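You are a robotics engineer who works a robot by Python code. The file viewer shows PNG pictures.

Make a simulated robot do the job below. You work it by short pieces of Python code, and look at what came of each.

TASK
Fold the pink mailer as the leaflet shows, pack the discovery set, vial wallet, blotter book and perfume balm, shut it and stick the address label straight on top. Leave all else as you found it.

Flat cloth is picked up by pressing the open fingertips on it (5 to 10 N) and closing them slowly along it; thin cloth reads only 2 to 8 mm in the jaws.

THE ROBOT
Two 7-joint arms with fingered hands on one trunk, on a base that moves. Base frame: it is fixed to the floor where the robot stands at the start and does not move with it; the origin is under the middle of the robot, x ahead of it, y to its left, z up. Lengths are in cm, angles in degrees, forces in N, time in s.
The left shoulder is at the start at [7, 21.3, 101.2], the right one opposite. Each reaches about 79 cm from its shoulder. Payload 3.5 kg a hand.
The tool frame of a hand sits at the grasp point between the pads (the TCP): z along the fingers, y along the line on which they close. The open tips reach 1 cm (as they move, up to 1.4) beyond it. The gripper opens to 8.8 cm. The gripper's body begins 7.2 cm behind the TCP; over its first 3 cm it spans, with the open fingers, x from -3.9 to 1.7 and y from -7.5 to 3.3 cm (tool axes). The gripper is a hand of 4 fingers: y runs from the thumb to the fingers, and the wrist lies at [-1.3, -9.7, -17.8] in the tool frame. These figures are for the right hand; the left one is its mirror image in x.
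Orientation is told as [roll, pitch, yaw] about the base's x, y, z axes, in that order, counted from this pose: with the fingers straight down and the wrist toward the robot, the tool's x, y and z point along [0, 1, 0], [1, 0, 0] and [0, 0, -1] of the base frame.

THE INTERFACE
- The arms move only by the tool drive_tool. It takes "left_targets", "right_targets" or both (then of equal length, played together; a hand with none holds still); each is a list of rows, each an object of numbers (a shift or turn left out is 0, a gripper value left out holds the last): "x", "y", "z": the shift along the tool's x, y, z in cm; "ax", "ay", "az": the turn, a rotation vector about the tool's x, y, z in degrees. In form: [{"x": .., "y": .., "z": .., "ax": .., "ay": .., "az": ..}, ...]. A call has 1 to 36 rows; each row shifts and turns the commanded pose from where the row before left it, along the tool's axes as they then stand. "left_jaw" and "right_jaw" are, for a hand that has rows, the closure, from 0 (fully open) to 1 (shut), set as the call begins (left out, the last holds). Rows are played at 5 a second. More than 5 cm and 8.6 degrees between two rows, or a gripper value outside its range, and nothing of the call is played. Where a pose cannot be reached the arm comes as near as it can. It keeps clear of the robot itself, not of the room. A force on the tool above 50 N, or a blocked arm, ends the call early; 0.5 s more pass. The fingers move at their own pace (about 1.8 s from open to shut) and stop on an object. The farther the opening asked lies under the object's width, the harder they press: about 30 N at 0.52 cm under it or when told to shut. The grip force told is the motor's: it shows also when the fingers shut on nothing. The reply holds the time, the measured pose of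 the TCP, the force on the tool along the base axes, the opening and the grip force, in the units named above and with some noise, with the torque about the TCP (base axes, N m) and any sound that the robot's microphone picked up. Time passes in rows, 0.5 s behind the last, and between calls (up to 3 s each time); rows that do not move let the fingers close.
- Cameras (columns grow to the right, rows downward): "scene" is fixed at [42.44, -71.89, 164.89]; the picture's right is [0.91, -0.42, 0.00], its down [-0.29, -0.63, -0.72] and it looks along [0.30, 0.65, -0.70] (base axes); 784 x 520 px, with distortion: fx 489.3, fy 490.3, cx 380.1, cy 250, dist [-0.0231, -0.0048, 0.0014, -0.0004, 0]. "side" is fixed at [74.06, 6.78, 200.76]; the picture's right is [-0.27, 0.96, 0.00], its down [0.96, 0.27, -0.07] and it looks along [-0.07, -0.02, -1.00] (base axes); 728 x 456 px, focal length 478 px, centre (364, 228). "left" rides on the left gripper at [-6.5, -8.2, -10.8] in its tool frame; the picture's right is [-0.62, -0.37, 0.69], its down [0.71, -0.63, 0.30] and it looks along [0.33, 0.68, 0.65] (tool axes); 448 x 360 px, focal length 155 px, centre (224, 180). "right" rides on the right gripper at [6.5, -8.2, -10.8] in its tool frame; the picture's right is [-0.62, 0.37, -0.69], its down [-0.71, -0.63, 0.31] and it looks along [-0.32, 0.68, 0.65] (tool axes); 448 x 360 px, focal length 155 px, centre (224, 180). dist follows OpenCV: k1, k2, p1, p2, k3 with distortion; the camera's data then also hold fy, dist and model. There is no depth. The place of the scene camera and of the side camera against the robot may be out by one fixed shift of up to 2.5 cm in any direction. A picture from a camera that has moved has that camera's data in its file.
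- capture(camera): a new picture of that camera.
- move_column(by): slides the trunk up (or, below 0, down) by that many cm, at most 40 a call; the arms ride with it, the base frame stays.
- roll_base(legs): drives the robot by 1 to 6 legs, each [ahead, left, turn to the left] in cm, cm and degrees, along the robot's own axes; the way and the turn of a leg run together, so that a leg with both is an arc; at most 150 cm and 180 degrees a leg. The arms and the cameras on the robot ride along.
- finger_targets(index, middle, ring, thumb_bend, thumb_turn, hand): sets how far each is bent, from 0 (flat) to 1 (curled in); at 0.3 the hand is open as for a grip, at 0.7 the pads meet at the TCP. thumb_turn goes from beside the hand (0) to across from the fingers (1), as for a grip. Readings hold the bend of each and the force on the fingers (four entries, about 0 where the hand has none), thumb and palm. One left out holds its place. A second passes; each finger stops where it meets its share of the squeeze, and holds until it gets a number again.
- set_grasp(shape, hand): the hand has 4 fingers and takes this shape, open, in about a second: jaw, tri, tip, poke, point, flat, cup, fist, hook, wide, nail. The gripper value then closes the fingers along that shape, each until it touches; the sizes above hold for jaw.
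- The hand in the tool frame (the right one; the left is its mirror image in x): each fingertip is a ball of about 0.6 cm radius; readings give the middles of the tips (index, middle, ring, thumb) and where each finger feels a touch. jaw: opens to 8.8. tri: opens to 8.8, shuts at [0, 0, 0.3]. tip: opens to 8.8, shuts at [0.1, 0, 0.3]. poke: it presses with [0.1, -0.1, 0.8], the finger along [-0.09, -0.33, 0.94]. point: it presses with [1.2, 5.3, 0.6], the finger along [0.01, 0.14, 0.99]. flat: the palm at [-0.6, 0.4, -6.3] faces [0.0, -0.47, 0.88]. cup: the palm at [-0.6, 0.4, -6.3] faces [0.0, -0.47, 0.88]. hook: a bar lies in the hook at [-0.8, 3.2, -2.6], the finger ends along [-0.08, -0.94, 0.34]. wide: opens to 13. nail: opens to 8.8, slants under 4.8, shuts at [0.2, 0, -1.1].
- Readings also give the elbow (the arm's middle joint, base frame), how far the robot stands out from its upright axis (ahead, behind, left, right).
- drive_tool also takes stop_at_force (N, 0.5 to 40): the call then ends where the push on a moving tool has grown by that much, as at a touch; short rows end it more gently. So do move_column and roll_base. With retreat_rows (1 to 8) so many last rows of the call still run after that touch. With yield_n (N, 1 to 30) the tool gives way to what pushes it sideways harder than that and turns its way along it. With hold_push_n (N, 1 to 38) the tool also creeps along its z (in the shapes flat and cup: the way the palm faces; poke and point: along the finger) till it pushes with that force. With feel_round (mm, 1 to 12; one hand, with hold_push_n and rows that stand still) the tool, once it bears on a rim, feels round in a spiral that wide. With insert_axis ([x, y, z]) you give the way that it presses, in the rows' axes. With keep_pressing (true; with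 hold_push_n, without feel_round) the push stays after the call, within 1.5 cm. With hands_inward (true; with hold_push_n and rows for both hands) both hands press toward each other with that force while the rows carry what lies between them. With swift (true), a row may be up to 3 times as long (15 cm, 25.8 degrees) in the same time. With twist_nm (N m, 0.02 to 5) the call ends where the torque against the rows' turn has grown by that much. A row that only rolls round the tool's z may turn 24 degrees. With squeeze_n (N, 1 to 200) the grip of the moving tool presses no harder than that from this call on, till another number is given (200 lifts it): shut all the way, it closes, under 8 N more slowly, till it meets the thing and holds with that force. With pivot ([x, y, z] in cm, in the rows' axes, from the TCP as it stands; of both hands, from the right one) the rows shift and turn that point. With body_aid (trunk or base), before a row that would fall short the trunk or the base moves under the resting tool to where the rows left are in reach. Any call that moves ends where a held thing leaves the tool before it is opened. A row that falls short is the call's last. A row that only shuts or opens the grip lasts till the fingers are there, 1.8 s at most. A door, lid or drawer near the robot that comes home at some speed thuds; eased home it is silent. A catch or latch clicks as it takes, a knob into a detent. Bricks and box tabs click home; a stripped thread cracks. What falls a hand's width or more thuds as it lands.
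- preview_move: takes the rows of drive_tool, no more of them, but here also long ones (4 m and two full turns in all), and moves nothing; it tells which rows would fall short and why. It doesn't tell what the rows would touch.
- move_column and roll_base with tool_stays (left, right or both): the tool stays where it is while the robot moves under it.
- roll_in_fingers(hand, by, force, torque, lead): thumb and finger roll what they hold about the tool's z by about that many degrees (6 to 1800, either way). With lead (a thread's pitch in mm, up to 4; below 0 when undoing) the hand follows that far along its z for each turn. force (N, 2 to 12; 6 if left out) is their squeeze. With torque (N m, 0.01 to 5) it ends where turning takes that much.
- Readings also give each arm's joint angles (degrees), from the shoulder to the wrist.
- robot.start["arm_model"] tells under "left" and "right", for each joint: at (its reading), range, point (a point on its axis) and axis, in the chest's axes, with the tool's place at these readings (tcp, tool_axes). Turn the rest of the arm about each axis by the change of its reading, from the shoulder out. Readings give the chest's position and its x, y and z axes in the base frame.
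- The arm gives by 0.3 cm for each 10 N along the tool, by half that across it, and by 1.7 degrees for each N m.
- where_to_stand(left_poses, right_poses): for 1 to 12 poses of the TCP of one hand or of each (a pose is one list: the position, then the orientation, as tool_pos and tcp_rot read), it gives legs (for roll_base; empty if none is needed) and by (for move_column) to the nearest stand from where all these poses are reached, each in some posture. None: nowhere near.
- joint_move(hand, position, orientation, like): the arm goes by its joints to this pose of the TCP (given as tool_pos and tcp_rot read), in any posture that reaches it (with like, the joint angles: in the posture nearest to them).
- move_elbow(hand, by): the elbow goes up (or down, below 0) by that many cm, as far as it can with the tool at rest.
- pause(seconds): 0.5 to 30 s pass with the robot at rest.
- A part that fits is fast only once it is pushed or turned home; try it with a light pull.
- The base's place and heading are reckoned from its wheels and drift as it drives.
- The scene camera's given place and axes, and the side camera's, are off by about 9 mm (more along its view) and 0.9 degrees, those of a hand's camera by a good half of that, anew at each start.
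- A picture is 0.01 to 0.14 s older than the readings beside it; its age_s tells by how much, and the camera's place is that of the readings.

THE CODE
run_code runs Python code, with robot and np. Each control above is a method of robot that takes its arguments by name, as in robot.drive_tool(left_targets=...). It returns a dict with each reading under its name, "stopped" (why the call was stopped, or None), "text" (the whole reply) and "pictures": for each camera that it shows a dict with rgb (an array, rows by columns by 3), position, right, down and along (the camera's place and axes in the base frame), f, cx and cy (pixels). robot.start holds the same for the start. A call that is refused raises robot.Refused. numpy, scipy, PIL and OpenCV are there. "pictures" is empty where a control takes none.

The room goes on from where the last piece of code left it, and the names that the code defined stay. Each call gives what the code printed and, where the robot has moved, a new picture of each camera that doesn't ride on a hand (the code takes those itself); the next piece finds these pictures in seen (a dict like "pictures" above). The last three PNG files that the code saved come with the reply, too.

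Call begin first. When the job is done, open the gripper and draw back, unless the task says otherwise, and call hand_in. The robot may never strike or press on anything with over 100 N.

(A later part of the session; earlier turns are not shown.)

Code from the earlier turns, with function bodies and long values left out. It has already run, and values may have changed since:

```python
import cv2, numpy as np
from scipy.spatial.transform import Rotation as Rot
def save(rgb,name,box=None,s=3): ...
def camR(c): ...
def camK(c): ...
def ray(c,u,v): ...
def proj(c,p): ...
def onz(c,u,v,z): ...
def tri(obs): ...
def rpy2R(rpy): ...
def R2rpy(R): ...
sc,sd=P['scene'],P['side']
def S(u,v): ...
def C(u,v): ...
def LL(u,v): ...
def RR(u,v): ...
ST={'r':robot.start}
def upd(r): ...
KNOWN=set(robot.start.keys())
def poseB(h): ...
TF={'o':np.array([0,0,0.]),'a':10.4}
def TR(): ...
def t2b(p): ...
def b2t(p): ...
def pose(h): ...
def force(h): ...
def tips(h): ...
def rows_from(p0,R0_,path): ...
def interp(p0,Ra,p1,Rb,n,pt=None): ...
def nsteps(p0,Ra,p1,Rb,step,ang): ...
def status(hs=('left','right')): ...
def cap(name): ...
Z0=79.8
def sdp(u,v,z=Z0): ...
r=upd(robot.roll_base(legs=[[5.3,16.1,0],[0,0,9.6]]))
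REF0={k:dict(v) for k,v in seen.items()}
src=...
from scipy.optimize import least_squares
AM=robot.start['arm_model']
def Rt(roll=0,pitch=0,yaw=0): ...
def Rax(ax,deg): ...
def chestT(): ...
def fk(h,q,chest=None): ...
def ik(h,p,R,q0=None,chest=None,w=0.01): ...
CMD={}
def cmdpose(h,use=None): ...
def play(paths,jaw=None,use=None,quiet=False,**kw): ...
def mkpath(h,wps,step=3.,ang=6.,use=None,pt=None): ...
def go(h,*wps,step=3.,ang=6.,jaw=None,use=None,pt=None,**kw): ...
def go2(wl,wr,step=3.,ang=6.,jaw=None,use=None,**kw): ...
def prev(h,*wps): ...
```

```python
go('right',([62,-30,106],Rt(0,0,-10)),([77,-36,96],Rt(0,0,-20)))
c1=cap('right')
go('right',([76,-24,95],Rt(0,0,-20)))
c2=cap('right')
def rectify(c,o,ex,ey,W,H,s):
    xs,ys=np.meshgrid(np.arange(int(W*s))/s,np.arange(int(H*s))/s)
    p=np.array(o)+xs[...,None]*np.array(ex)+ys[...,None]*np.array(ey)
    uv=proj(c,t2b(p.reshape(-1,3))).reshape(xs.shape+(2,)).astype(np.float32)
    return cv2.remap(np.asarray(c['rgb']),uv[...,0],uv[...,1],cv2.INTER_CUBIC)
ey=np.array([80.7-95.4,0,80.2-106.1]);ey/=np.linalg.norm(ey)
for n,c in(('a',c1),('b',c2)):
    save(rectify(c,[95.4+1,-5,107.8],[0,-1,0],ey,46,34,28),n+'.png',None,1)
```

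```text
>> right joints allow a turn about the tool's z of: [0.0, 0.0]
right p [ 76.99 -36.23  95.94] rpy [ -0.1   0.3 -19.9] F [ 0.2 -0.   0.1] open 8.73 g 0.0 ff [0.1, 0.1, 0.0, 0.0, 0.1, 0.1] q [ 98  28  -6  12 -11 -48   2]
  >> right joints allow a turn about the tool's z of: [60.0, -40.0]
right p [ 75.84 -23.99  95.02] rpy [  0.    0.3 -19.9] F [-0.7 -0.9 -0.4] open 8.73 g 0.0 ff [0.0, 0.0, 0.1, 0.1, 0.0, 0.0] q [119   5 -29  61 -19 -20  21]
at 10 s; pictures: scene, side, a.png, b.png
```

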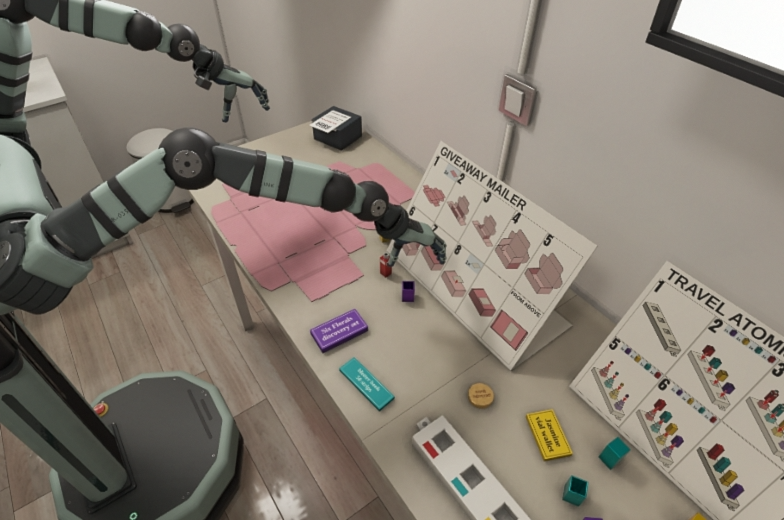

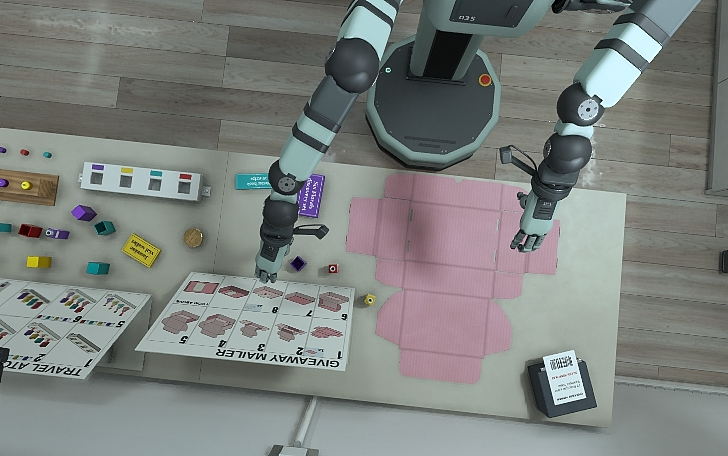

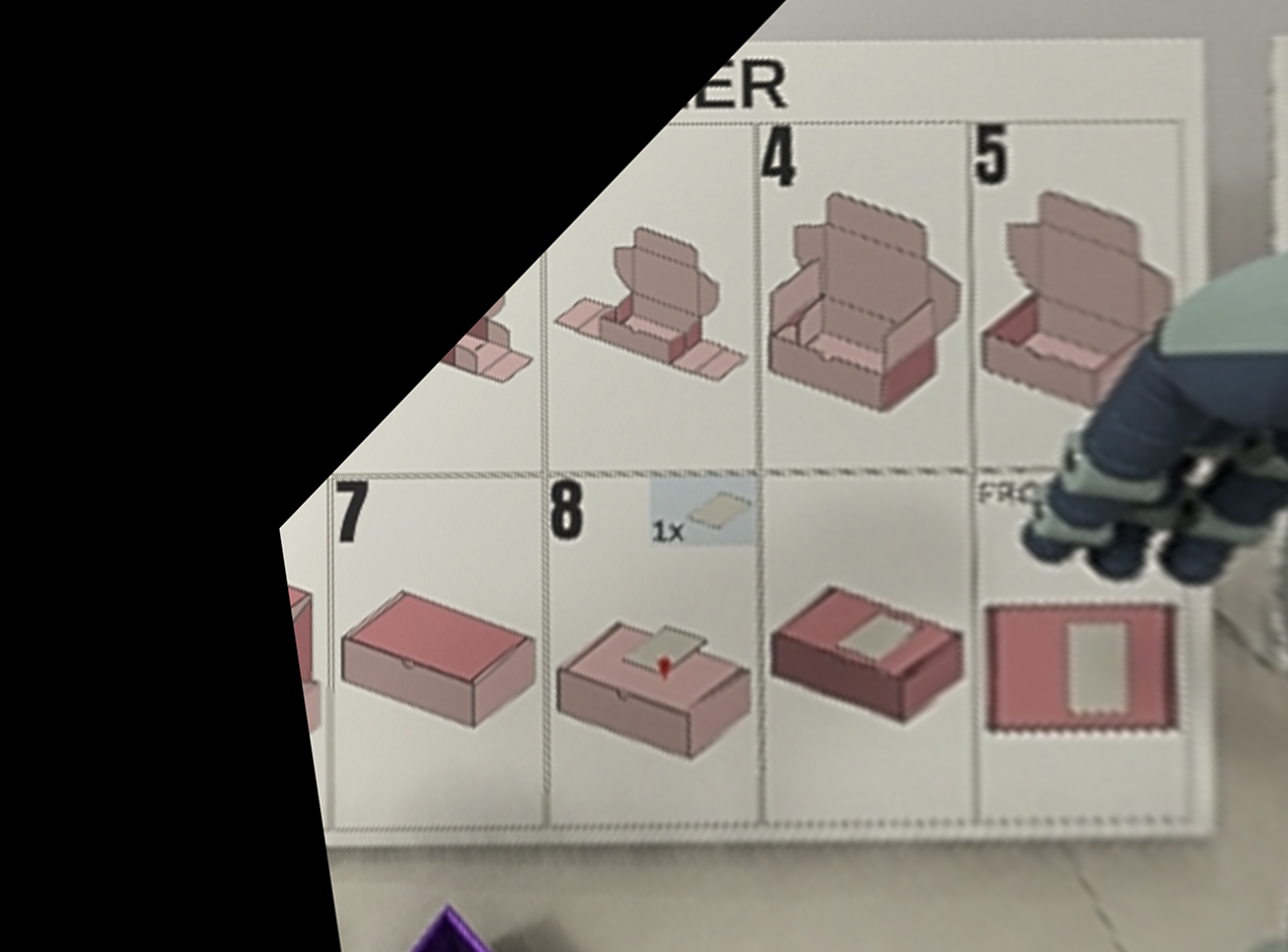

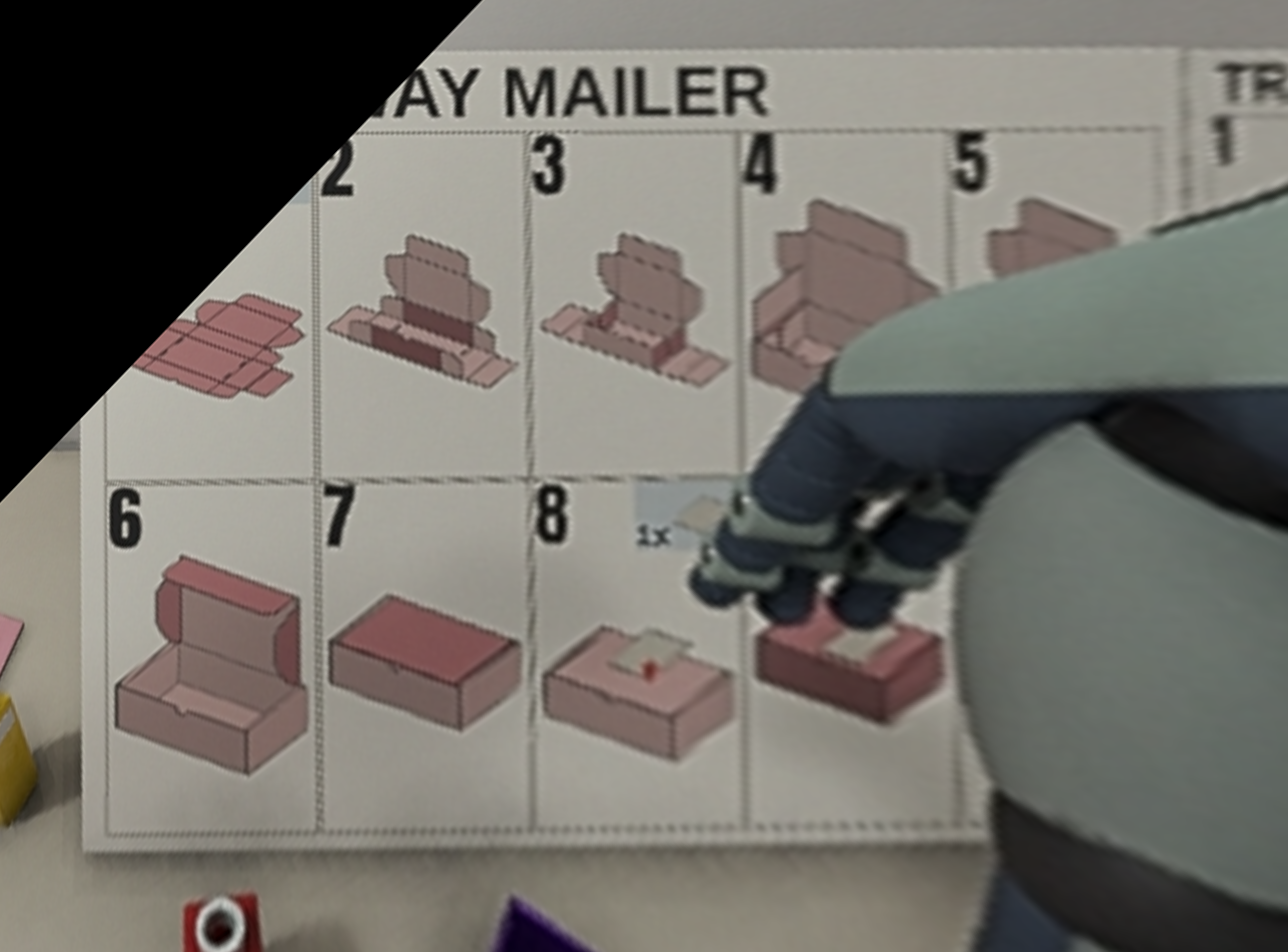

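```python
KNOWN|={"right joints allow a turn about the tool's z of","left joints allow a turn about the tool's z of"}
go('right',([62,-14,104],Rt(0,0,0)),([58,0,104],Rt(0,0,0)),quiet=True)
go('left',([62,24,108],Rt(0,0,-30)),([58,18,104],Rt(0,-20,-65)))
status()
ims=[];SH={}
for s in ['jaw','point','poke','flat','nail','tip','wide','hook','fist']:
    r=upd(robot.set_grasp(shape=s,hand='right'))
    c=cap('left');SH[s]=(c,pose('right'),np.array(r['right_fingertips']),r['right_bend'])
    print(s,r['right_bend'],r['right_fingertips'],r['right_opening'])
save(SH['jaw'][0]['rgb'],'a.png',None,2)
```

```text
left p [ 58.06  18.15 104.02] rpy [  0.  -19.9 -64.7] F [-0.6 -0.2  0.4] open 8.76 g 0.1 ff [0.1, 0.0, 0.1, 0.1, 0.0, 0.1] q [144  26  25 112 -16 -12 -60]
left p [ 58.06  18.15 104.02] rpy [  0.  -19.9 -64.7] F [-0.6 -0.2  0.4] open 8.76 g 0.1 ff [0.1, 0.0, 0.1, 0.1, 0.0, 0.1] q [144  26  25 112 -16 -12 -60]
right p [ 57.79   0.01 104.31] rpy [0.1 0.3 0. ] F [ 0.4  0.1 -0.3] open 8.73 g 0.1 ff [0.1, 0.0, 0.0, 0.0, 0.1, 0.1] q [166 -13   1 120  -8  -8  12]
jaw [0.3, 0.3, 0.3, 0.3, 0.97] [[0.51, 4.88, 0.19], [-0.89, 4.99, 0.28], [-2.26, 4.97, -0.06], [-0.03, -5.05, 0.04]] 8.73
point [0.24, 0.97, 0.98, 0.0, 0.34] [[1.21, 5.83, -0.29], [-0.8, -0.52, -4.57], [-2.1, -0.87, -5.02], [1.98, 3.26, -2.09]] 0.0
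poke [0.71, 0.89, 0.92, 1.0, 0.88] [[0.19, -0.14, 0.2], [-0.76, -0.38, -3.54], [-2.07, -0.56, -4.22], [1.25, 0.32, -3.27]] 0.0
flat [0.02, 0.05, 0.04, 0.35, 0.3] [[0.78, 7.96, -1.97], [-0.92, 8.29, -1.04], [-2.63, 7.76, -1.46], [3.49, 4.61, -3.83]] 8.07
nail [0.31, 0.9, 0.93, 0.33, 0.92] [[-0.04, 4.63, 0.17], [-0.76, -0.31, -3.49], [-2.09, -0.61, -4.31], [0.53, -4.4, 0.3]] 8.09
tip [0.33, 0.93, 0.95, 0.3, 0.97] [[-0.02, 4.61, 0.29], [-0.78, -0.33, -3.91], [-2.05, -0.64, -4.6], [-0.07, -4.97, 0.13]] 8.38
wide [0.13, 0.18, 0.16, 0.0, 1.0] [[0.34, 6.9, -1.11], [-0.87, 6.75, -0.95], [-2.33, 6.68, -1.1], [-0.06, -7.07, -1.31]] 12.71
hook [0.59, 0.51, 0.53, 0.76, 0.16] [[0.63, 2.79, -1.41], [-0.83, 3.25, -0.71], [-2.37, 2.88, -1.08], [4.14, 4.19, -3.48]] 3.98
fist [0.97, 0.96, 0.97, 0.89, 0.65] [[0.48, -0.47, -4.47], [-0.8, -0.63, -4.37], [-2.12, -0.84, -4.83], [1.77, 1.8, -1.7]] 0.0
at 28 s; pictures: scene, side, a.png
```

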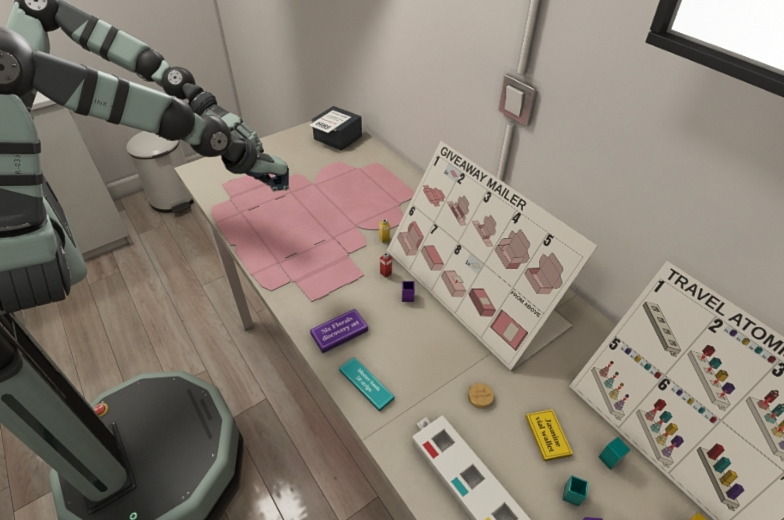

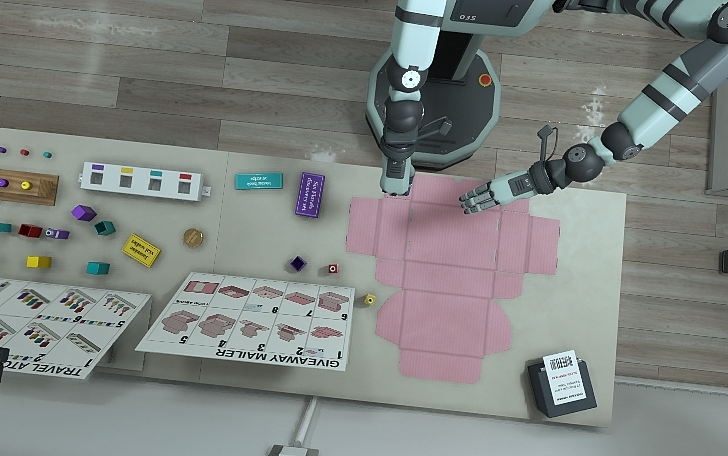

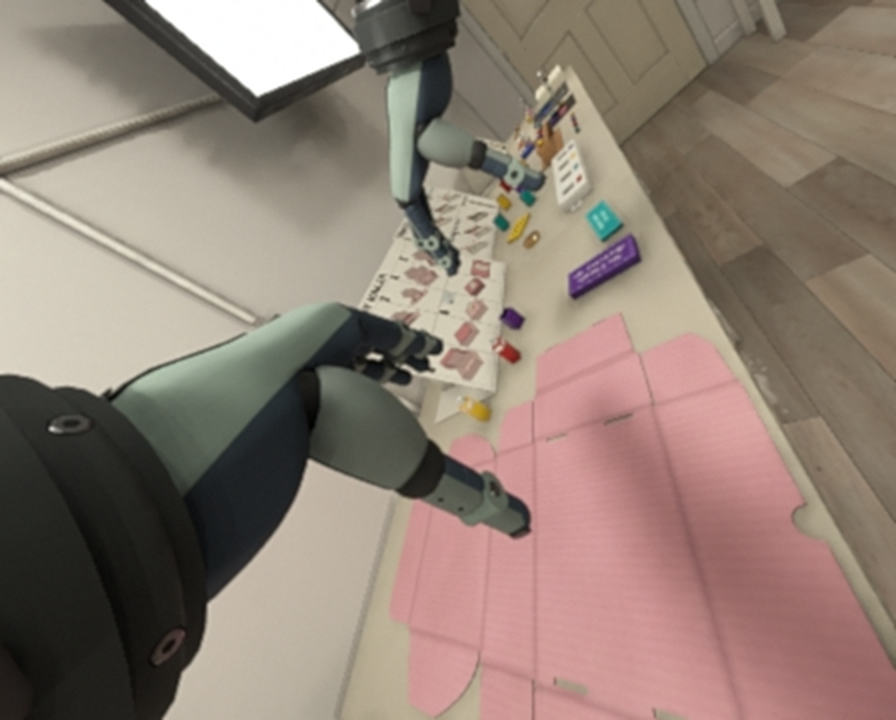

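```python
src = r'''
def rectify(c,o,ex,ey,W,H,s):
    xs,ys=np.meshgrid(np.arange(int(W*s))/s,np.arange(int(H*s))/s)
    p=np.array(o)+xs[...,None]*np.array(ex)+ys[...,None]*np.array(ey)
    pb=t2b(p.reshape(-1,3))
    uv=proj(c,pb);uv[(pb-c['position'])@c['along']<0.5]=-100
    uv=uv.reshape(xs.shape+(2,)).astype(np.float32)
    return cv2.remap(np.ascontiguousarray(c['rgb']),uv[...,0],uv[...,1],cv2.INTER_CUBIC)
def grid(im,x0,y0,dx,dy,s,every=2,col=(0,90,255),alpha=0.35):
    im=im.copy();ov=im.copy();H,W=im.shape[:2]
    xs=[v for v in range(int(np.floor(min(x0,x0+dx*W/s))),int(np.ceil(max(x0,x0+dx*W/s)))+1) if v%every==0]
    ys=[v for v in range(int(np.floor(min(y0,y0+dy*H/s))),int(np.ceil(max(y0,y0+dy*H/s)))+1) if v%every==0]
    for v in xs: u=int(round((v-x0)/dx*s));cv2.line(ov,(u,0),(u,H),col,1)
    for v in ys: u=int(round((v-y0)/dy*s));cv2.line(ov,(0,u),(W,u),col,1)
    im=cv2.addWeighted(ov,alpha,im,1-alpha,0)
    for v in xs: u=int(round((v-x0)/dx*s));cv2.putText(im,str(v),(u-8,12),0,0.42,(255,255,0),1)
    for v in ys: u=int(round((v-y0)/dy*s));cv2.putText(im,str(v),(1,u+4),0,0.42,(255,255,0),1)
    return im
def shape(h,s,wait=1.2):
    upd(robot.set_grasp(shape=s,hand=h));return upd(robot.pause(seconds=wait))
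def fing(h,wait=0.8,**k):
    r=upd(robot.finger_targets(hand=h,**k))
    if wait: r=upd(robot.pause(seconds=wait))
    return r
'''
open('h3.py','w').write(src); exec(src)
go('left',([63,14,100],Rt(0,-35,-65)))
ims=[]
for s in ['point','poke','flat','nail','tip','jaw']:
    r=shape('right',s,2)
    c=cap('left');p,R=pose('right');SH[s]=(c,(p,R),np.array(r['right_fingertips']),r['right_bend'])
    print(s,r['right_bend'],r['right_fingertips'],r['right_opening'])
    im=rectify(c,p+R@np.array([0.5,-14,-18]),R[:,1],R[:,2],26,21,17)
    im=grid(im,-14,-18,1,1,17);cv2.putText(im,s,(250,40),0,0.8,(255,0,0),2);ims.append(im)
save(np.vstack([np.hstack(ims[:3]),np.hstack(ims[3:])]),'a.png',None,1)
```

```text
left p [ 62.81  14.13 100.01] rpy [ -0.2 -34.8 -64.8] F [-0.5  0.3 -0.2] open 8.78 g 0.1 ff [0.0, 0.0, 0.0, 0.1, 0.0, 0.1] q [123  26  30 101 -30  -3 -69]
  >> left_mean force: [-0.01, -0.02, 0.09]
  >> right_mean force: [0.06, -0.09, 0.18]
point [0.29, 1.0, 1.0, 0.98, 0.87] [[1.15, 5.22, -0.03], [-0.77, -0.6, -4.78], [-2.14, -0.79, -5.28], [1.5, 2.44, -2.18]] 0.0
  >> left_mean force: [0.11, 0.09, 0.16]
  >> right_mean force: [-0.01, -0.07, 0.12]
poke [0.71, 0.93, 0.95, 1.0, 1.0] [[0.23, 0.02, 0.22], [-0.67, -0.32, -3.98], [-2.12, -0.56, -4.6], [0.52, -0.3, -3.4]] 0.0
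  >> left_mean force: [0.05, 0.28, -0.21]
  >> right_mean force: [0.21, -0.01, 0.16]
flat [0.0, 0.0, 0.0, 0.7, 0.0] [[1.01, 8.11, -2.04], [-0.88, 8.84, -1.64], [-2.74, 8.23, -2.01], [3.36, 4.7, -4.03]] 8.07
  >> left_mean force: [0.14, -0.05, 0.04]
  >> right_mean force: [0.11, -0.16, 0.04]
nail [0.32, 0.93, 0.95, 0.35, 0.98] [[0.01, 4.72, 0.33], [-0.81, -0.37, -4.03], [-2.04, -0.6, -4.52], [0.02, -5.18, 0.12]] 7.96
  >> left_mean force: [-0.07, 0.12, -0.09]
  >> right_mean force: [-0.04, -0.11, 0.22]
tip [0.32, 0.93, 0.95, 0.35, 0.98] [[0.01, 4.72, 0.33], [-0.81, -0.37, -4.03], [-2.04, -0.6, -4.52], [0.02, -5.18, 0.12]] 7.96
  >> left_mean force: [0.01, 0.11, 0.04]
  >> right_mean force: [0.06, 0.1, 0.1]
jaw [0.3, 0.3, 0.3, 0.35, 0.97] [[0.5, 4.95, 0.16], [-0.92, 4.99, 0.27], [-2.29, 4.94, 0.01], [0.02, -5.18, 0.12]] 8.18
at 48 s; pictures: scene, side, a.png
```

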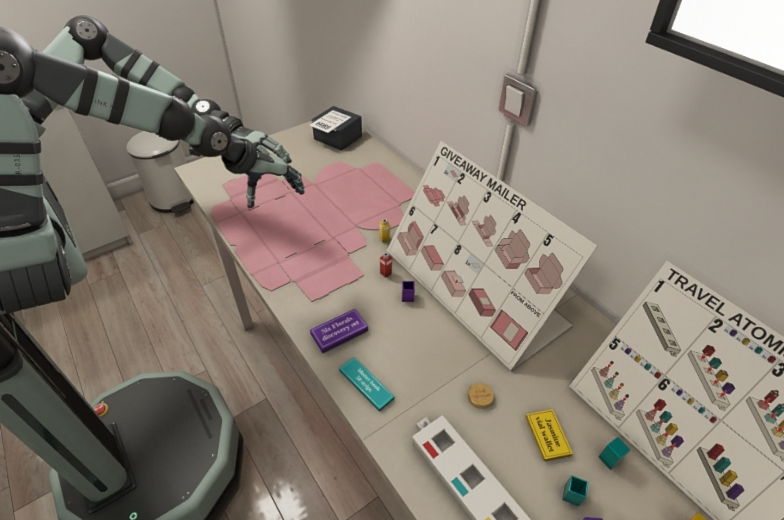

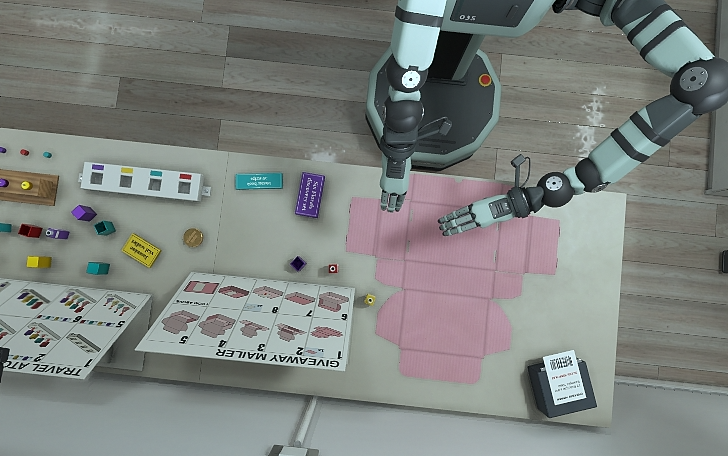

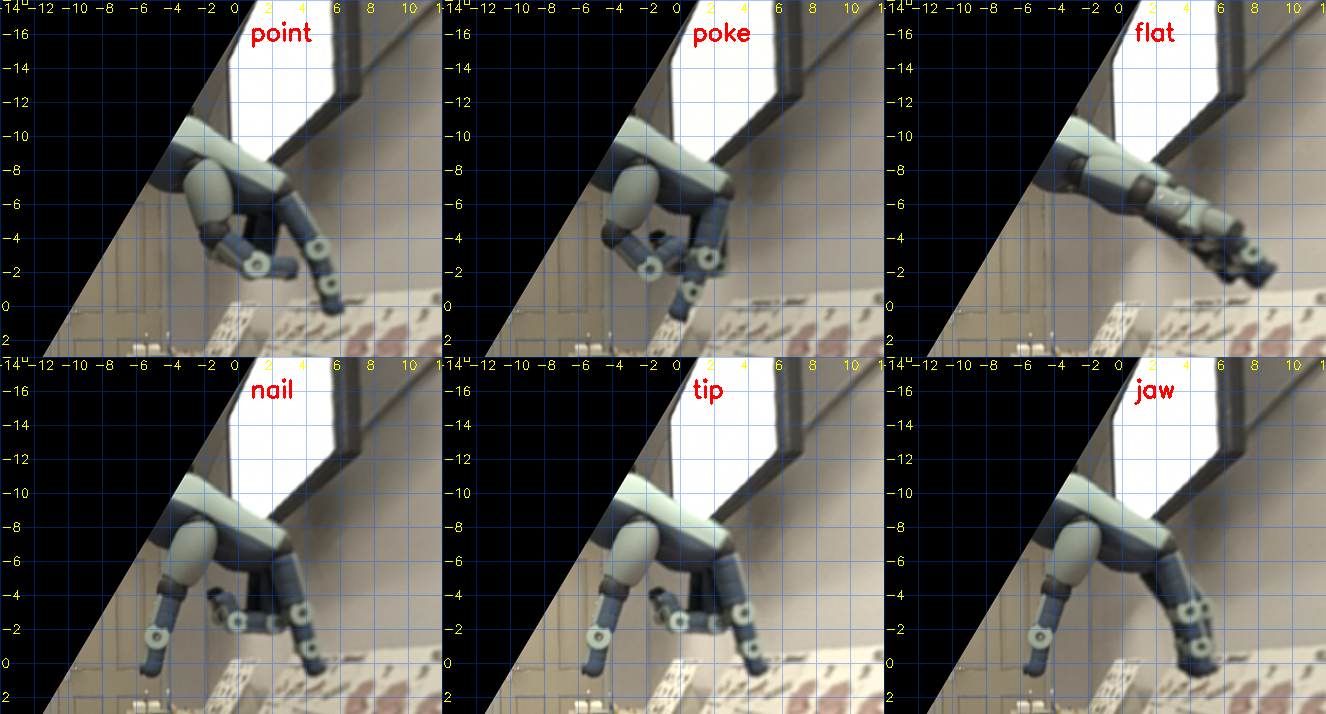

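```python
KNOWN|={'left_mean force','right_mean force'}
def snap(h):
    upd(robot.pause(seconds=0.5));c=cap(h);return dict(c=c,pose=poseB(h),h=h)
VIEWS=[]
go2([([60,32,104],Rt(0,0,-20))],[([58,-14,104],Rt(0,0,0))],quiet=True)
shape('left','poke',0.5);shape('right','poke',0.5)
for p,R in [([68,32,92],Rt(0,0,0)),([66,34,90],Rt(0,10,-40)),([76,30,92],Rt(0,10,-70)),([82,36,94],Rt(0,0,-10)),([64,20,90],Rt(-15,15,20)),([62,44,90],Rt(10,0,-10))]:
    go('left',(p,R));VIEWS.append(snap('left'))
go('left',([55,45,104],Rt(0,0,0)),quiet=True)
for p,R in [([66,0,94],Rt(0,0,0)),([66,-2,92],Rt(0,10,40)),([76,3,94],Rt(0,10,70)),([80,2,96],Rt(0,0,10)),([64,12,90],Rt(15,15,-20)),([60,-10,92],Rt(-10,0,10))]:
    go('right',(p,R));VIEWS.append(snap('right'))
go('right',([52,-14,104],Rt(0,0,0)),quiet=True)
ims=[rectify(v['c'],[105,45,79.8],[0,-1,0],[-1,0,0],62,60,5) for v in VIEWS]
save(np.vstack([np.hstack(ims[i:i+4]) for i in(0,4,8)]),'a.png',None,1)
```

```text
left p [67.69 32.05 91.94] rpy [0.4 0.1 0.2] F [-0.3 -0.  -0.2] open 0.02 g 0.1 ff [0.1, 0.0, 0.0, 0.0, 0.1, 0.0] q [132  11  20  98  22   2  -8]
left p [65.79 34.2  90.03] rpy [  0.1  10.4 -39.9] F [-0.3 -0.4 -0.4] open 0.02 g 0.0 ff [0.0, 0.0, 0.1, 0.1, 0.0, 0.1] q [128  16  12  88   0 -23 -48]
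  >> left hand out of reach, approached as far as the arm can: row 5 (row 5: the arm is stretched; short by 0.6 cm and 2.0 degrees)
left p [75.49 30.2  91.82] rpy [ -0.1  10.1 -68.5] F [ 0.3  0.1 -0.1] open 0.02 g 0.0 ff [0.0, 0.0, 0.0, 0.1, 0.0, 0.1] q [ 97   5  22  19 -10 -69 -63]
left p [81.85 36.03 94.18] rpy [ -0.1   0.  -10. ] F [-0.5  0.8  0.2] open 0.02 g 0.0 ff [0.2, 0.0, 0.0, 0.0, 0.1, 0.0] q [109   9  20  41  12 -31 -29]
left p [63.6  20.17 89.91] rpy [-14.9  15.2  19.9] F [ 0.3  0.4 -0.3] open 0.02 g 0.1 ff [0.0, 0.0, 0.0, 0.0, 0.1, 0.1] q [124   7  38  94  35  -6  24]
left p [62.1  43.95 90.13] rpy [  9.9   0.  -10.1] F [ 0.8 -0.2 -0.1] open 0.02 g 0.1 ff [0.0, 0.1, 0.0, 0.0, 0.0, 0.0] q [139  28   9 111  16  12 -37]
right p [66.14 -0.4  94.01] rpy [-0.2 -0.1  0.1] F [0.4 0.5 0.7] open 0.02 g 0.1 ff [0.1, 0.0, 0.0, 0.0, 0.1, 0.1] q [140  -9   1 102  -1   0   9]
right p [65.91 -1.98 92.17] rpy [ 0.2  9.8 40. ] F [ 0.5 -1.  -0.2] open 0.02 g 0.0 ff [0.0, 0.0, 0.0, 0.0, 0.0, 0.0] q [130   0  -7  86 -26 -22 -30]
  >> right hand out of reach, approached as far as the arm can: row 5 (row 5: the arm is stretched; short by 0.7 cm and 2.0 degrees)
right p [75.61  2.73 94.06] rpy [ 0.5  9.8 68. ] F [ 0.1 -1.   0.1] open 0.02 g 0.2 ff [0.0, 0.0, 0.0, 0.0, 0.0, 0.0] q [ 95   1  23  12  -8 -74 -61]
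right p [79.92  2.   95.85] rpy [ 0.1  0.3 10. ] F [-0.3 -0.5  0.7] open 0.02 g 0.0 ff [0.0, 0.1, 0.1, 0.1, 0.0, 0.0] q [116   0  16  51  11 -28 -16]
right p [64.   12.02 89.82] rpy [ 14.9  14.8 -20.1] F [-1.2  0.2  0.2] open 0.02 g 0.1 ff [0.1, 0.0, 0.0, 0.0, 0.1, 0.0] q [126   0  34  92  30  -8  29]
right p [59.77 -9.88 91.96] rpy [-10.1   0.4   9.8] F [-0.5  0.2 -0.6] open 0.02 g 0.0 ff [0.0, 0.1, 0.1, 0.0, 0.0, 0.1] q [143  19   9 118  16  14 -26]
at 94 s; pictures: scene, side, a.png
```

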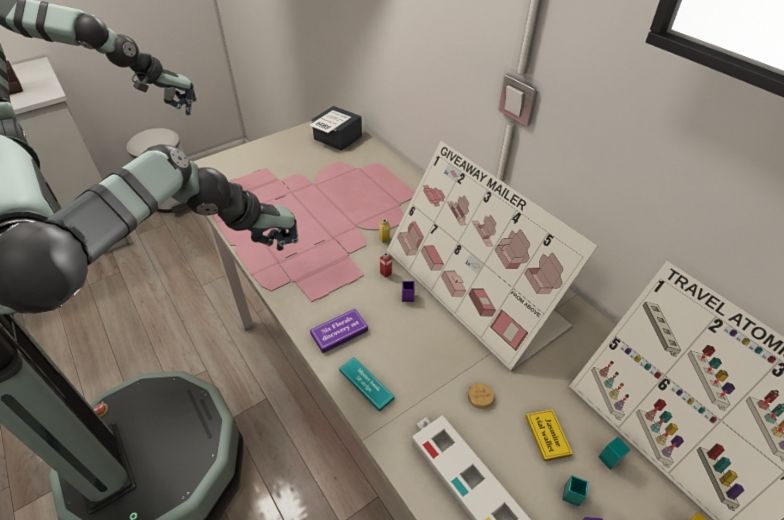

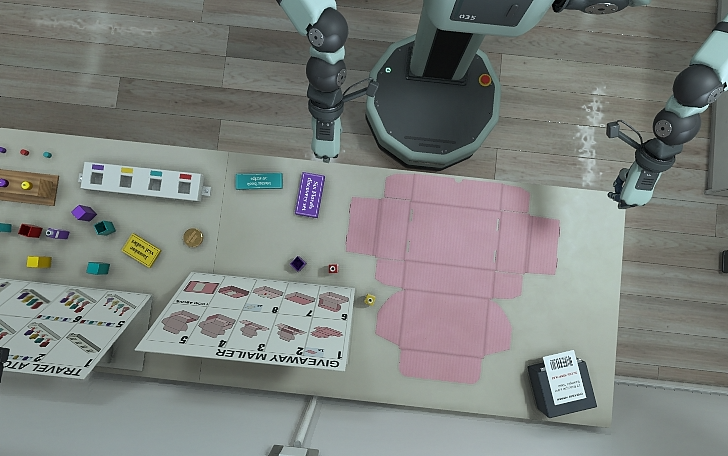

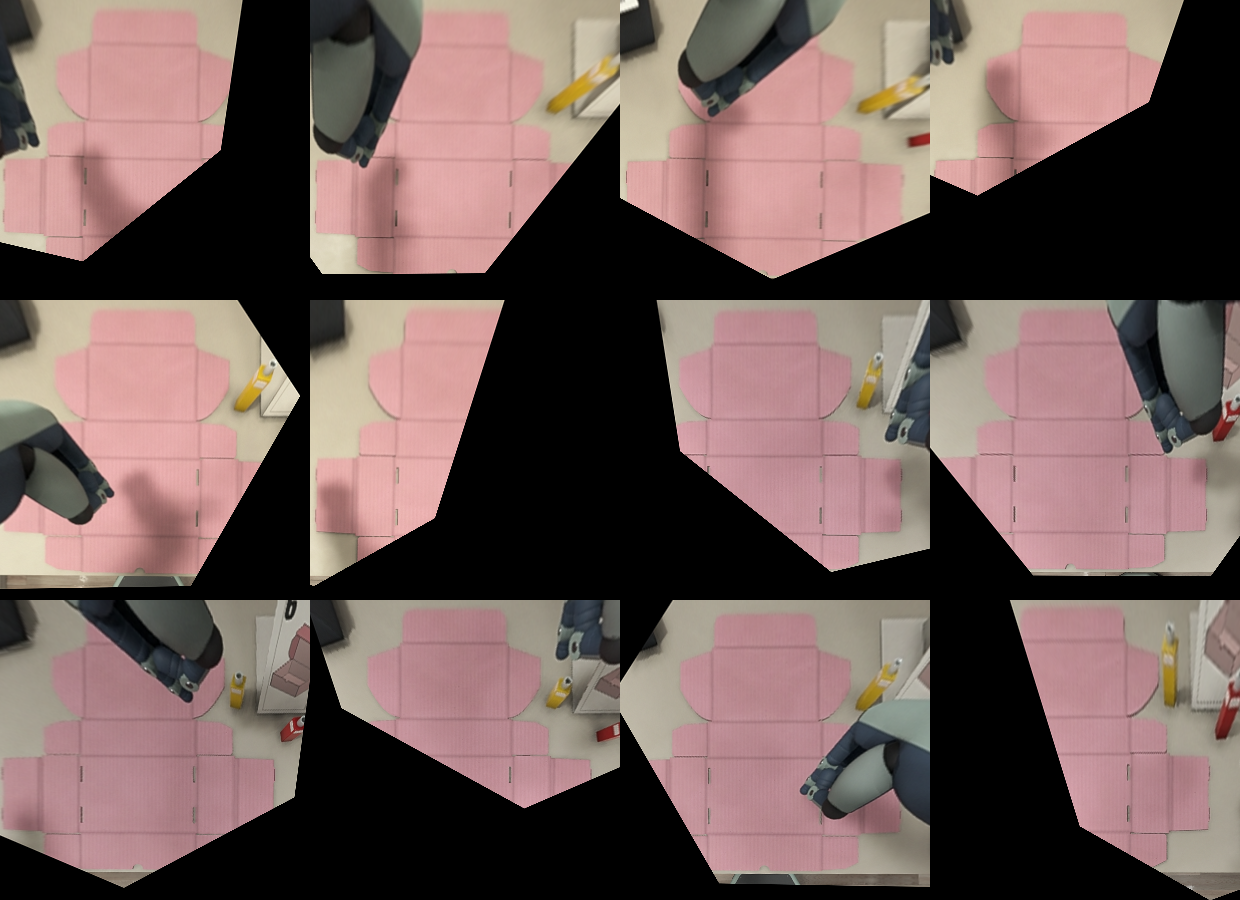

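```python
src = r'''
def touch(h,d,dist,f=2.0,step=0.25,**kw):
    p,R=cmdpose(h);d=np.array(d,float);d/=np.linalg.norm(d)
    n=int(np.ceil(dist/step))
    return play({h:[(p+d*dist*(i+1)/n,R) for i in range(n)]},stop_at_force=f,quiet=True,**kw)
def meanpose(h,n=4):
    ps=[];fs=[];ts=[]
    for i in range(n):
        r=upd(robot.pause(seconds=0.5));ps.append(pose(h)[0]);fs.append(np.array(r[h+'_mean force'])@TR());ts.append(tips(h))
    return np.mean(ps,0),np.std(ps,0),np.mean(fs,0),np.mean(ts,0)
'''
open('h4.py','w').write(src); exec(src)
for h,xy in [('left',(58,48)),('left',(62,22)),('left',(53,38)),('right',(54,-10)),('right',(62,8))]:
    go(h,([xy[0],xy[1],88],Rt(0,0,0)),[xy[0],xy[1],82],quiet=True)
    touch(h,[0,0,-1],3,f=2,step=0.15)
    m=meanpose(h);print(h,xy,m[0],m[1],m[2],'tip',m[3][0],ST['r'][h+'_finger forces'])
    p,R=pose(h);go(h,p+[0,0,6],quiet=True)
    if xy==(53,38): go(h,[55,45,96],quiet=True)
```

```text
STOPPED: stopped in row 11 (left hand): the force on the tool changed by as much as was asked; the commanded pose now lies on the row's line, as far along as the tool got
  >> stopped in row 11 (left hand): the force on the tool changed by as much as was asked; the commanded pose now lies on the row's line, as far along as the tool got
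left (58, 48) [58.23 47.86 80.92] [0. 0. 0.] [ 0.12 -0.1   0.04] tip [58.26 47.58 80.65] [0.0, 0.0, 0.0, 0.1, 0.0, 0.0]
STOPPED: stopped in row 8 (left hand): the force on the tool changed by as much as was asked; the commanded pose now lies on the row's line, as far along as the tool got
  >> stopped in row 8 (left hand): the force on the tool changed by as much as was asked; the commanded pose now lies on the row's line, as far along as the tool got
  >> left_touch: [[-0.32, 0.25, 0.85], -, -, -]
  >> left_touch: [[-0.34, 0.36, 0.87], -, -, -]
  >> left_touch: [[-0.43, 0.31, 0.94], -, -, -]
  >> left_touch: [[-0.41, 0.33, 0.83], -, -, -]
left (62, 22) [62.18 22.17 81.17] [0. 0. 0.] [ 0.03 -0.77  1.05] tip [62.22 21.89 80.9 ] [1.3, 0.0, 0.0, 0.0, 0.0, 0.0]
STOPPED: stopped in row 10 (left hand): the force on the tool changed by as much as was asked; the commanded pose now lies on the row's line, as far along as the tool got
  >> stopped in row 10 (left hand): the force on the tool changed by as much as was asked; the commanded pose now lies on the row's line, as far along as the tool got
left (53, 38) [53.13 38.05 81.  ] [0. 0. 0.] [-0.05  0.26 -0.2 ] tip [53.17 37.77 80.73] [0.0, 0.1, 0.0, 0.0, 0.0, 0.0]
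STOPPED: stopped in row 10 (right hand): the force on the tool changed by as much as was asked; the commanded pose now lies on the row's line, as far along as the tool got
  >> stopped in row 10 (right hand): the force on the tool changed by as much as was asked; the commanded pose now lies on the row's line, as far along as the tool got
right (54, -10) [ 54.03 -10.08  80.99] [0. 0. 0.] [-0.01  0.12  0.06] tip [54.14 -9.87 80.65] [0.0, 0.0, 0.1, 0.0, 0.0, 0.0]
STOPPED: stopped in row 8 (right hand): the force on the tool changed by as much as was asked; the commanded pose now lies on the row's line, as far along as the tool got
  >> stopped in row 8 (right hand): the force on the tool changed by as much as was asked; the commanded pose now lies on the row's line, as far along as the tool got
right (62, 8) [62.12  7.86 81.27] [0. 0. 0.] [0.07 0.02 0.14] tip [62.23  8.07 80.93] [0.0, 0.0, 0.0, 0.1, 0.0, 0.0]
at 135 s; pictures: scene, side
```

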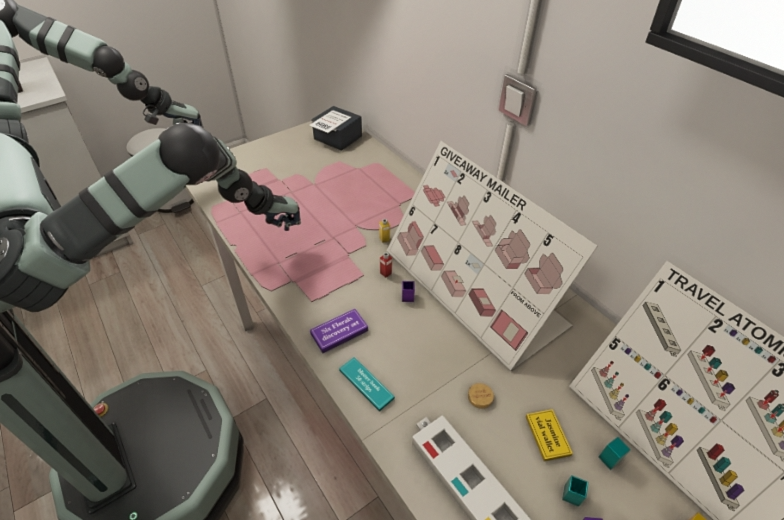

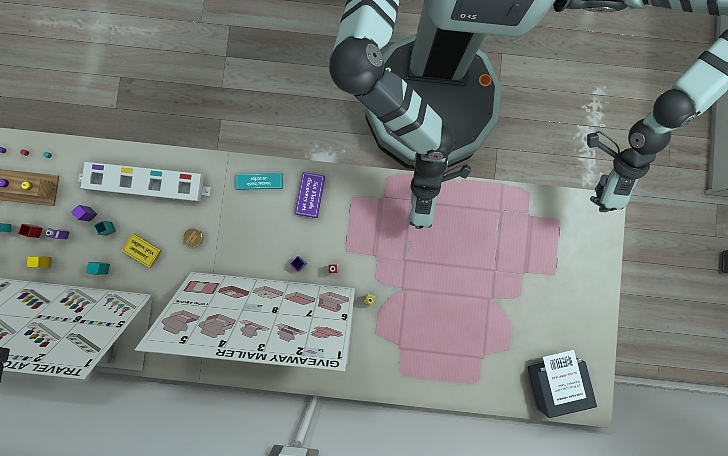

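```python
KNOWN|={'left_touch','right_touch'}
go('right',[54,-16,96],quiet=True)
ZT=80.0;ZC=80.28
def pink(im):
    f=im.astype(np.float32);return (f[...,0]-f[...,1])/(f.sum(2)+30)*3
s=12;O=np.array([105,46,ZC])
def rect(c): return rectify(c,O,[0,-1,0],[-1,0,0],62,60,s)
ref=rect(seen['side'] if False else REF0['side']);ref2=rect(cap('side'))
pk=pink(ref2);m=(pk>0.2).astype(np.uint8)
print(np.percentile(pk[m>0],[5,50,95]))
n,lab,stt,_=cv2.connectedComponentsWithStats(m);m=(lab==1+np.argmax(stt[1:,4])).astype(np.uint8)
cs=cv2.goodFeaturesToTrack(cv2.GaussianBlur(m*255,(0,0),2),40,0.04,25,blockSize=15)[:,0]
im=grid(ref2,46,105,-1,-1,s,every=5)
for i,(u,v) in enumerate(cs): cv2.circle(im,(int(u),int(v)),4,(255,0,0),1);cv2.putText(im,str(i),(int(u)+4,int(v)),0,0.4,(0,0,0),1)
save(im,'a.png',None,1.4)
```

```text
[0.2  0.2  0.23]
at 138 s; pictures: scene, side, a.png
```

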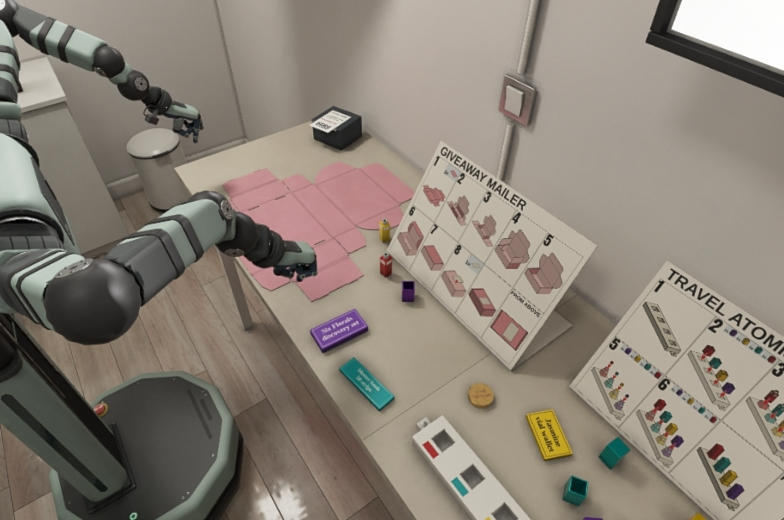

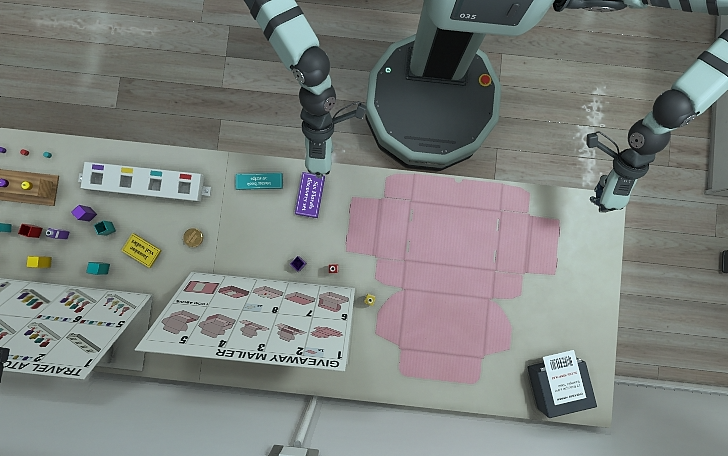

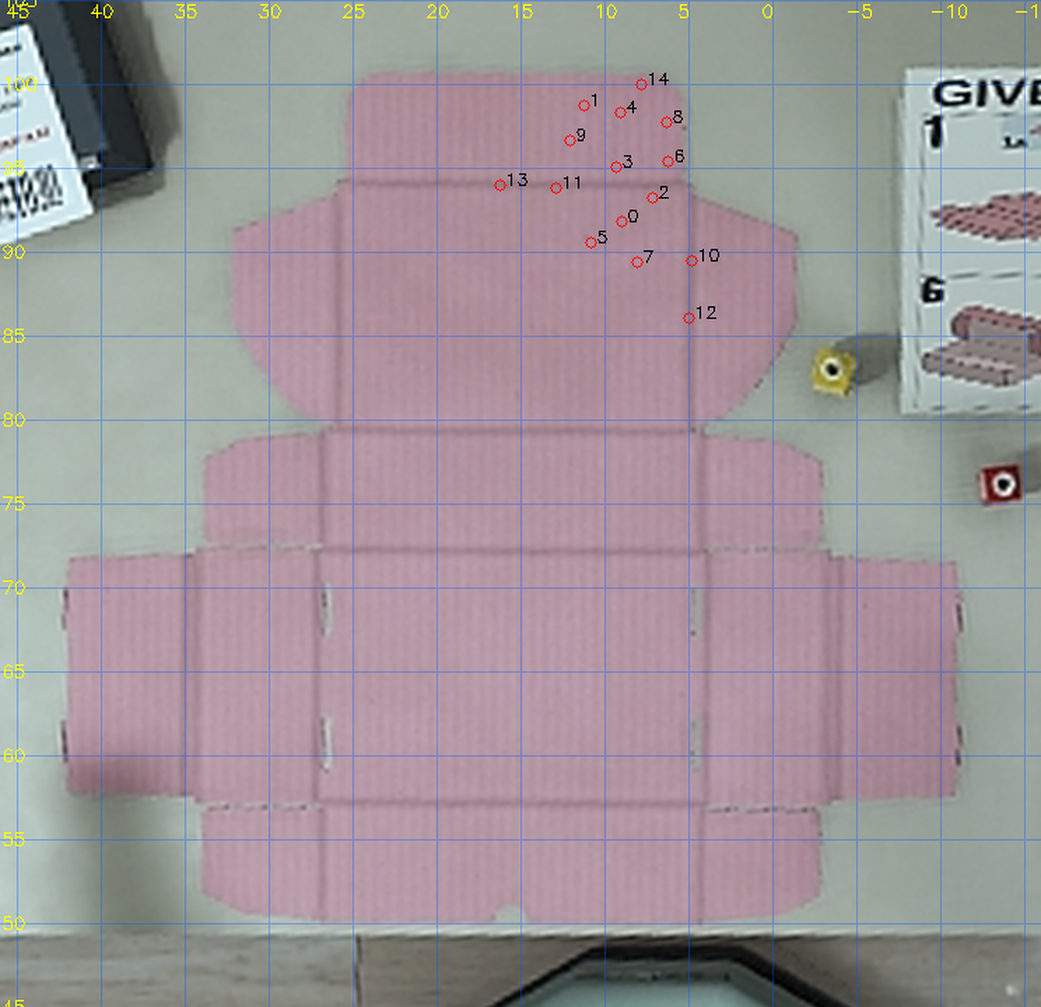

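```python
FE=np.array([(100.2,24.8),(100.2,5.7),(91.2,32.1),(91,-1.5),(93.5,25.5),(93.5,5),(79.5,27.5),(79.5,3.5),(78,33.5),(78,-2.6),(72.2,34),(72.2,-3),(71.7,42),(71.5,-11),(57.7,42),(57.6,-11),(57.3,34),(57.3,-3),(51.5,33.5),(51.5,-2.4)])
sideN=cap('side')
def pk(im): return cv2.GaussianBlur(pink(im),(0,0),1.5)
refp=pk(rect(sideN));hw=24;sr=34
def f2px(f): return int(round((O[1]-f[1])*s)),int(round((O[0]-f[0])*s))
allv=[dict(c=sideN,h='side'),dict(c=REF0['scene'],h='scene'),dict(c=seen['scene'],h='scene')]+VIEWS
OBS=[]
for j,v in enumerate(allv):
    im=rect(v['c']);q=pk(im);bad=(im.sum(2)<200)
    q=np.pad(q,60,mode='edge');bad=np.pad(bad,60,constant_values=False);rp=np.pad(refp,60,mode='edge');n=0
    for i,f in enumerate(FE):
        u,w=f2px(f);T=rp[w+60-hw:w+60+hw+1,u+60-hw:u+60+hw+1]
        A=q[w+60-hw-sr:w+60+hw+sr+1,u+60-hw-sr:u+60+hw+sr+1]
        M=cv2.matchTemplate(A,T,cv2.TM_CCOEFF_NORMED);_,mx,_,(a,b)=cv2.minMaxLoc(M)
        if mx<0.93 or a in(0,2*sr) or b in(0,2*sr): continue
        da=0.5*(M[b,a-1]-M[b,a+1])/(M[b,a-1]-2*M[b,a]+M[b,a+1]);db=0.5*(M[b-1,a]-M[b+1,a])/(M[b-1,a]-2*M[b,a]+M[b+1,a])
        uu,ww=u+a-sr,w+b-sr
        if bad[ww+60-hw:ww+60+hw,uu+60-hw:uu+60+hw].mean()>0.02: continue
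        p=np.array([O[0]-(ww+db)/s,O[1]-(uu+da)/s,ZC]);OBS.append((j,i,proj(v['c'],t2b(p))[0]));n+=1
    print(j,v['h'],n,end='; ')
src=r'''
CAL={k:np.zeros(6) for k in('side','scene','left','right')}
def corr(c,x):
    c=dict(c);Rm=camR(c);c['position']=c['position']+Rm.T@x[:3]
    Rn=Rot.from_rotvec(np.radians(x[3:])).as_matrix()@Rm
    c['right'],c['down'],c['along']=Rn;return c
def ccap(n): return corr(cap(n),CAL[n])
def cseen(n): return corr(seen[n],CAL[n])
'''
open('h5.py','w').write(src); exec(src)
names=['side','scene','left','right'];nf=len(FE);nv=len(allv)
def res(x):
    cal={k:x[6*i:6*i+6] for i,k in enumerate(names)};pts=np.c_[x[24:24+2*nf].reshape(-1,2),np.full(nf,ZC)];pv=x[24+2*nf:].reshape(-1,6)
    cams=[corr(corr(v['c'],cal[v['h']]),pv[j]) for j,v in enumerate(allv)];pb=t2b(pts)
    pr=[proj(c,pb) for c in cams]
    r=[(pr[j][i]-uv)/0.5 for j,i,uv in OBS]
    pri=[cal[k]/np.array([2,2,2,1,1,1]) for k in names[:2]]+[cal[k]/np.array([.4,.4,.4,.5,.5,.5]) for k in names[2:]]
    w=np.array([[.001]*6 if v['h'] in('side','scene') else [.12,.12,.12,.15,.15,.15] for v in allv])
    return np.r_[np.ravel(r),np.ravel(pri),np.ravel(pv/w)]
sol=least_squares(res,np.r_[np.zeros(24),FE.ravel(),np.zeros(6*nv)],loss='soft_l1')
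x=sol.x;print();print('rms px',np.sqrt(np.mean(sol.fun[:2*len(OBS)]**2))*.5)
for i,k in enumerate(names): CAL[k]=x[6*i:6*i+6].copy();print(k,CAL[k])
FE2=x[24:24+2*nf].reshape(-1,2);print((FE2-FE).T);print(x[24+2*nf:].reshape(-1,6)[3:])
```

```text
0 side 20; 1 scene 15; 2 scene 17; 3 left 11; 4 left 9; 5 left 10; 6 left 9; 7 left 12; 8 left 9; 9 right 13; 10 right 11; 11 right 11; 12 right 11; 13 right 13; 14 right 10; 
rms px 0.7988343144119137
side [ 0.94  0.73 -1.95 -0.    0.02 -0.04]
scene [-0.06 -2.08  0.2   0.55 -0.29 -0.65]
left [-0.09 -0.01 -0.13  0.5  -0.2   0.3 ]
right [-0.4   0.01 -0.82  0.02  0.33 -0.21]
[[1.13 1.12 1.02 1.04 1.05 1.05 0.9  0.86 0.87 0.83 0.73 0.68 0.74 0.74 0.5  0.46 0.58 0.47 0.44 0.39]
 [1.48 1.22 1.55 1.08 1.48 1.17 1.6  1.04 1.56 1.06 1.6  1.01 1.71 0.88 1.74 0.91 1.65 1.03 1.64 1.03]]
[[ 0.02 -0.    0.06  0.04 -0.03  0.06]
 [-0.06 -0.04  0.03 -0.02  0.06  0.1 ]
 [-0.04  0.01 -0.   -0.    0.01 -0.03]
 [ 0.05  0.   -0.    0.01 -0.04 -0.01]
 [ 0.03 -0.   -0.06 -0.01  0.03 -0.04]
 [-0.01  0.03 -0.04  0.02 -0.04 -0.04]
 [-0.04 -0.08  0.   -0.05 -0.01 -0.03]
 [ 0.05 -0.02 -0.02  0.03 -0.06 -0.03]
 [-0.01  0.    0.01  0.   -0.01 -0.  ]
 [-0.06 -0.02  0.07 -0.02  0.07  0.06]
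 [ 0.03  0.08 -0.04  0.04 -0.01 -0.06]
 [-0.    0.05 -0.06 -0.01  0.04  0.05]]
at 138 s; pictures: none, as the robot has not moved
```

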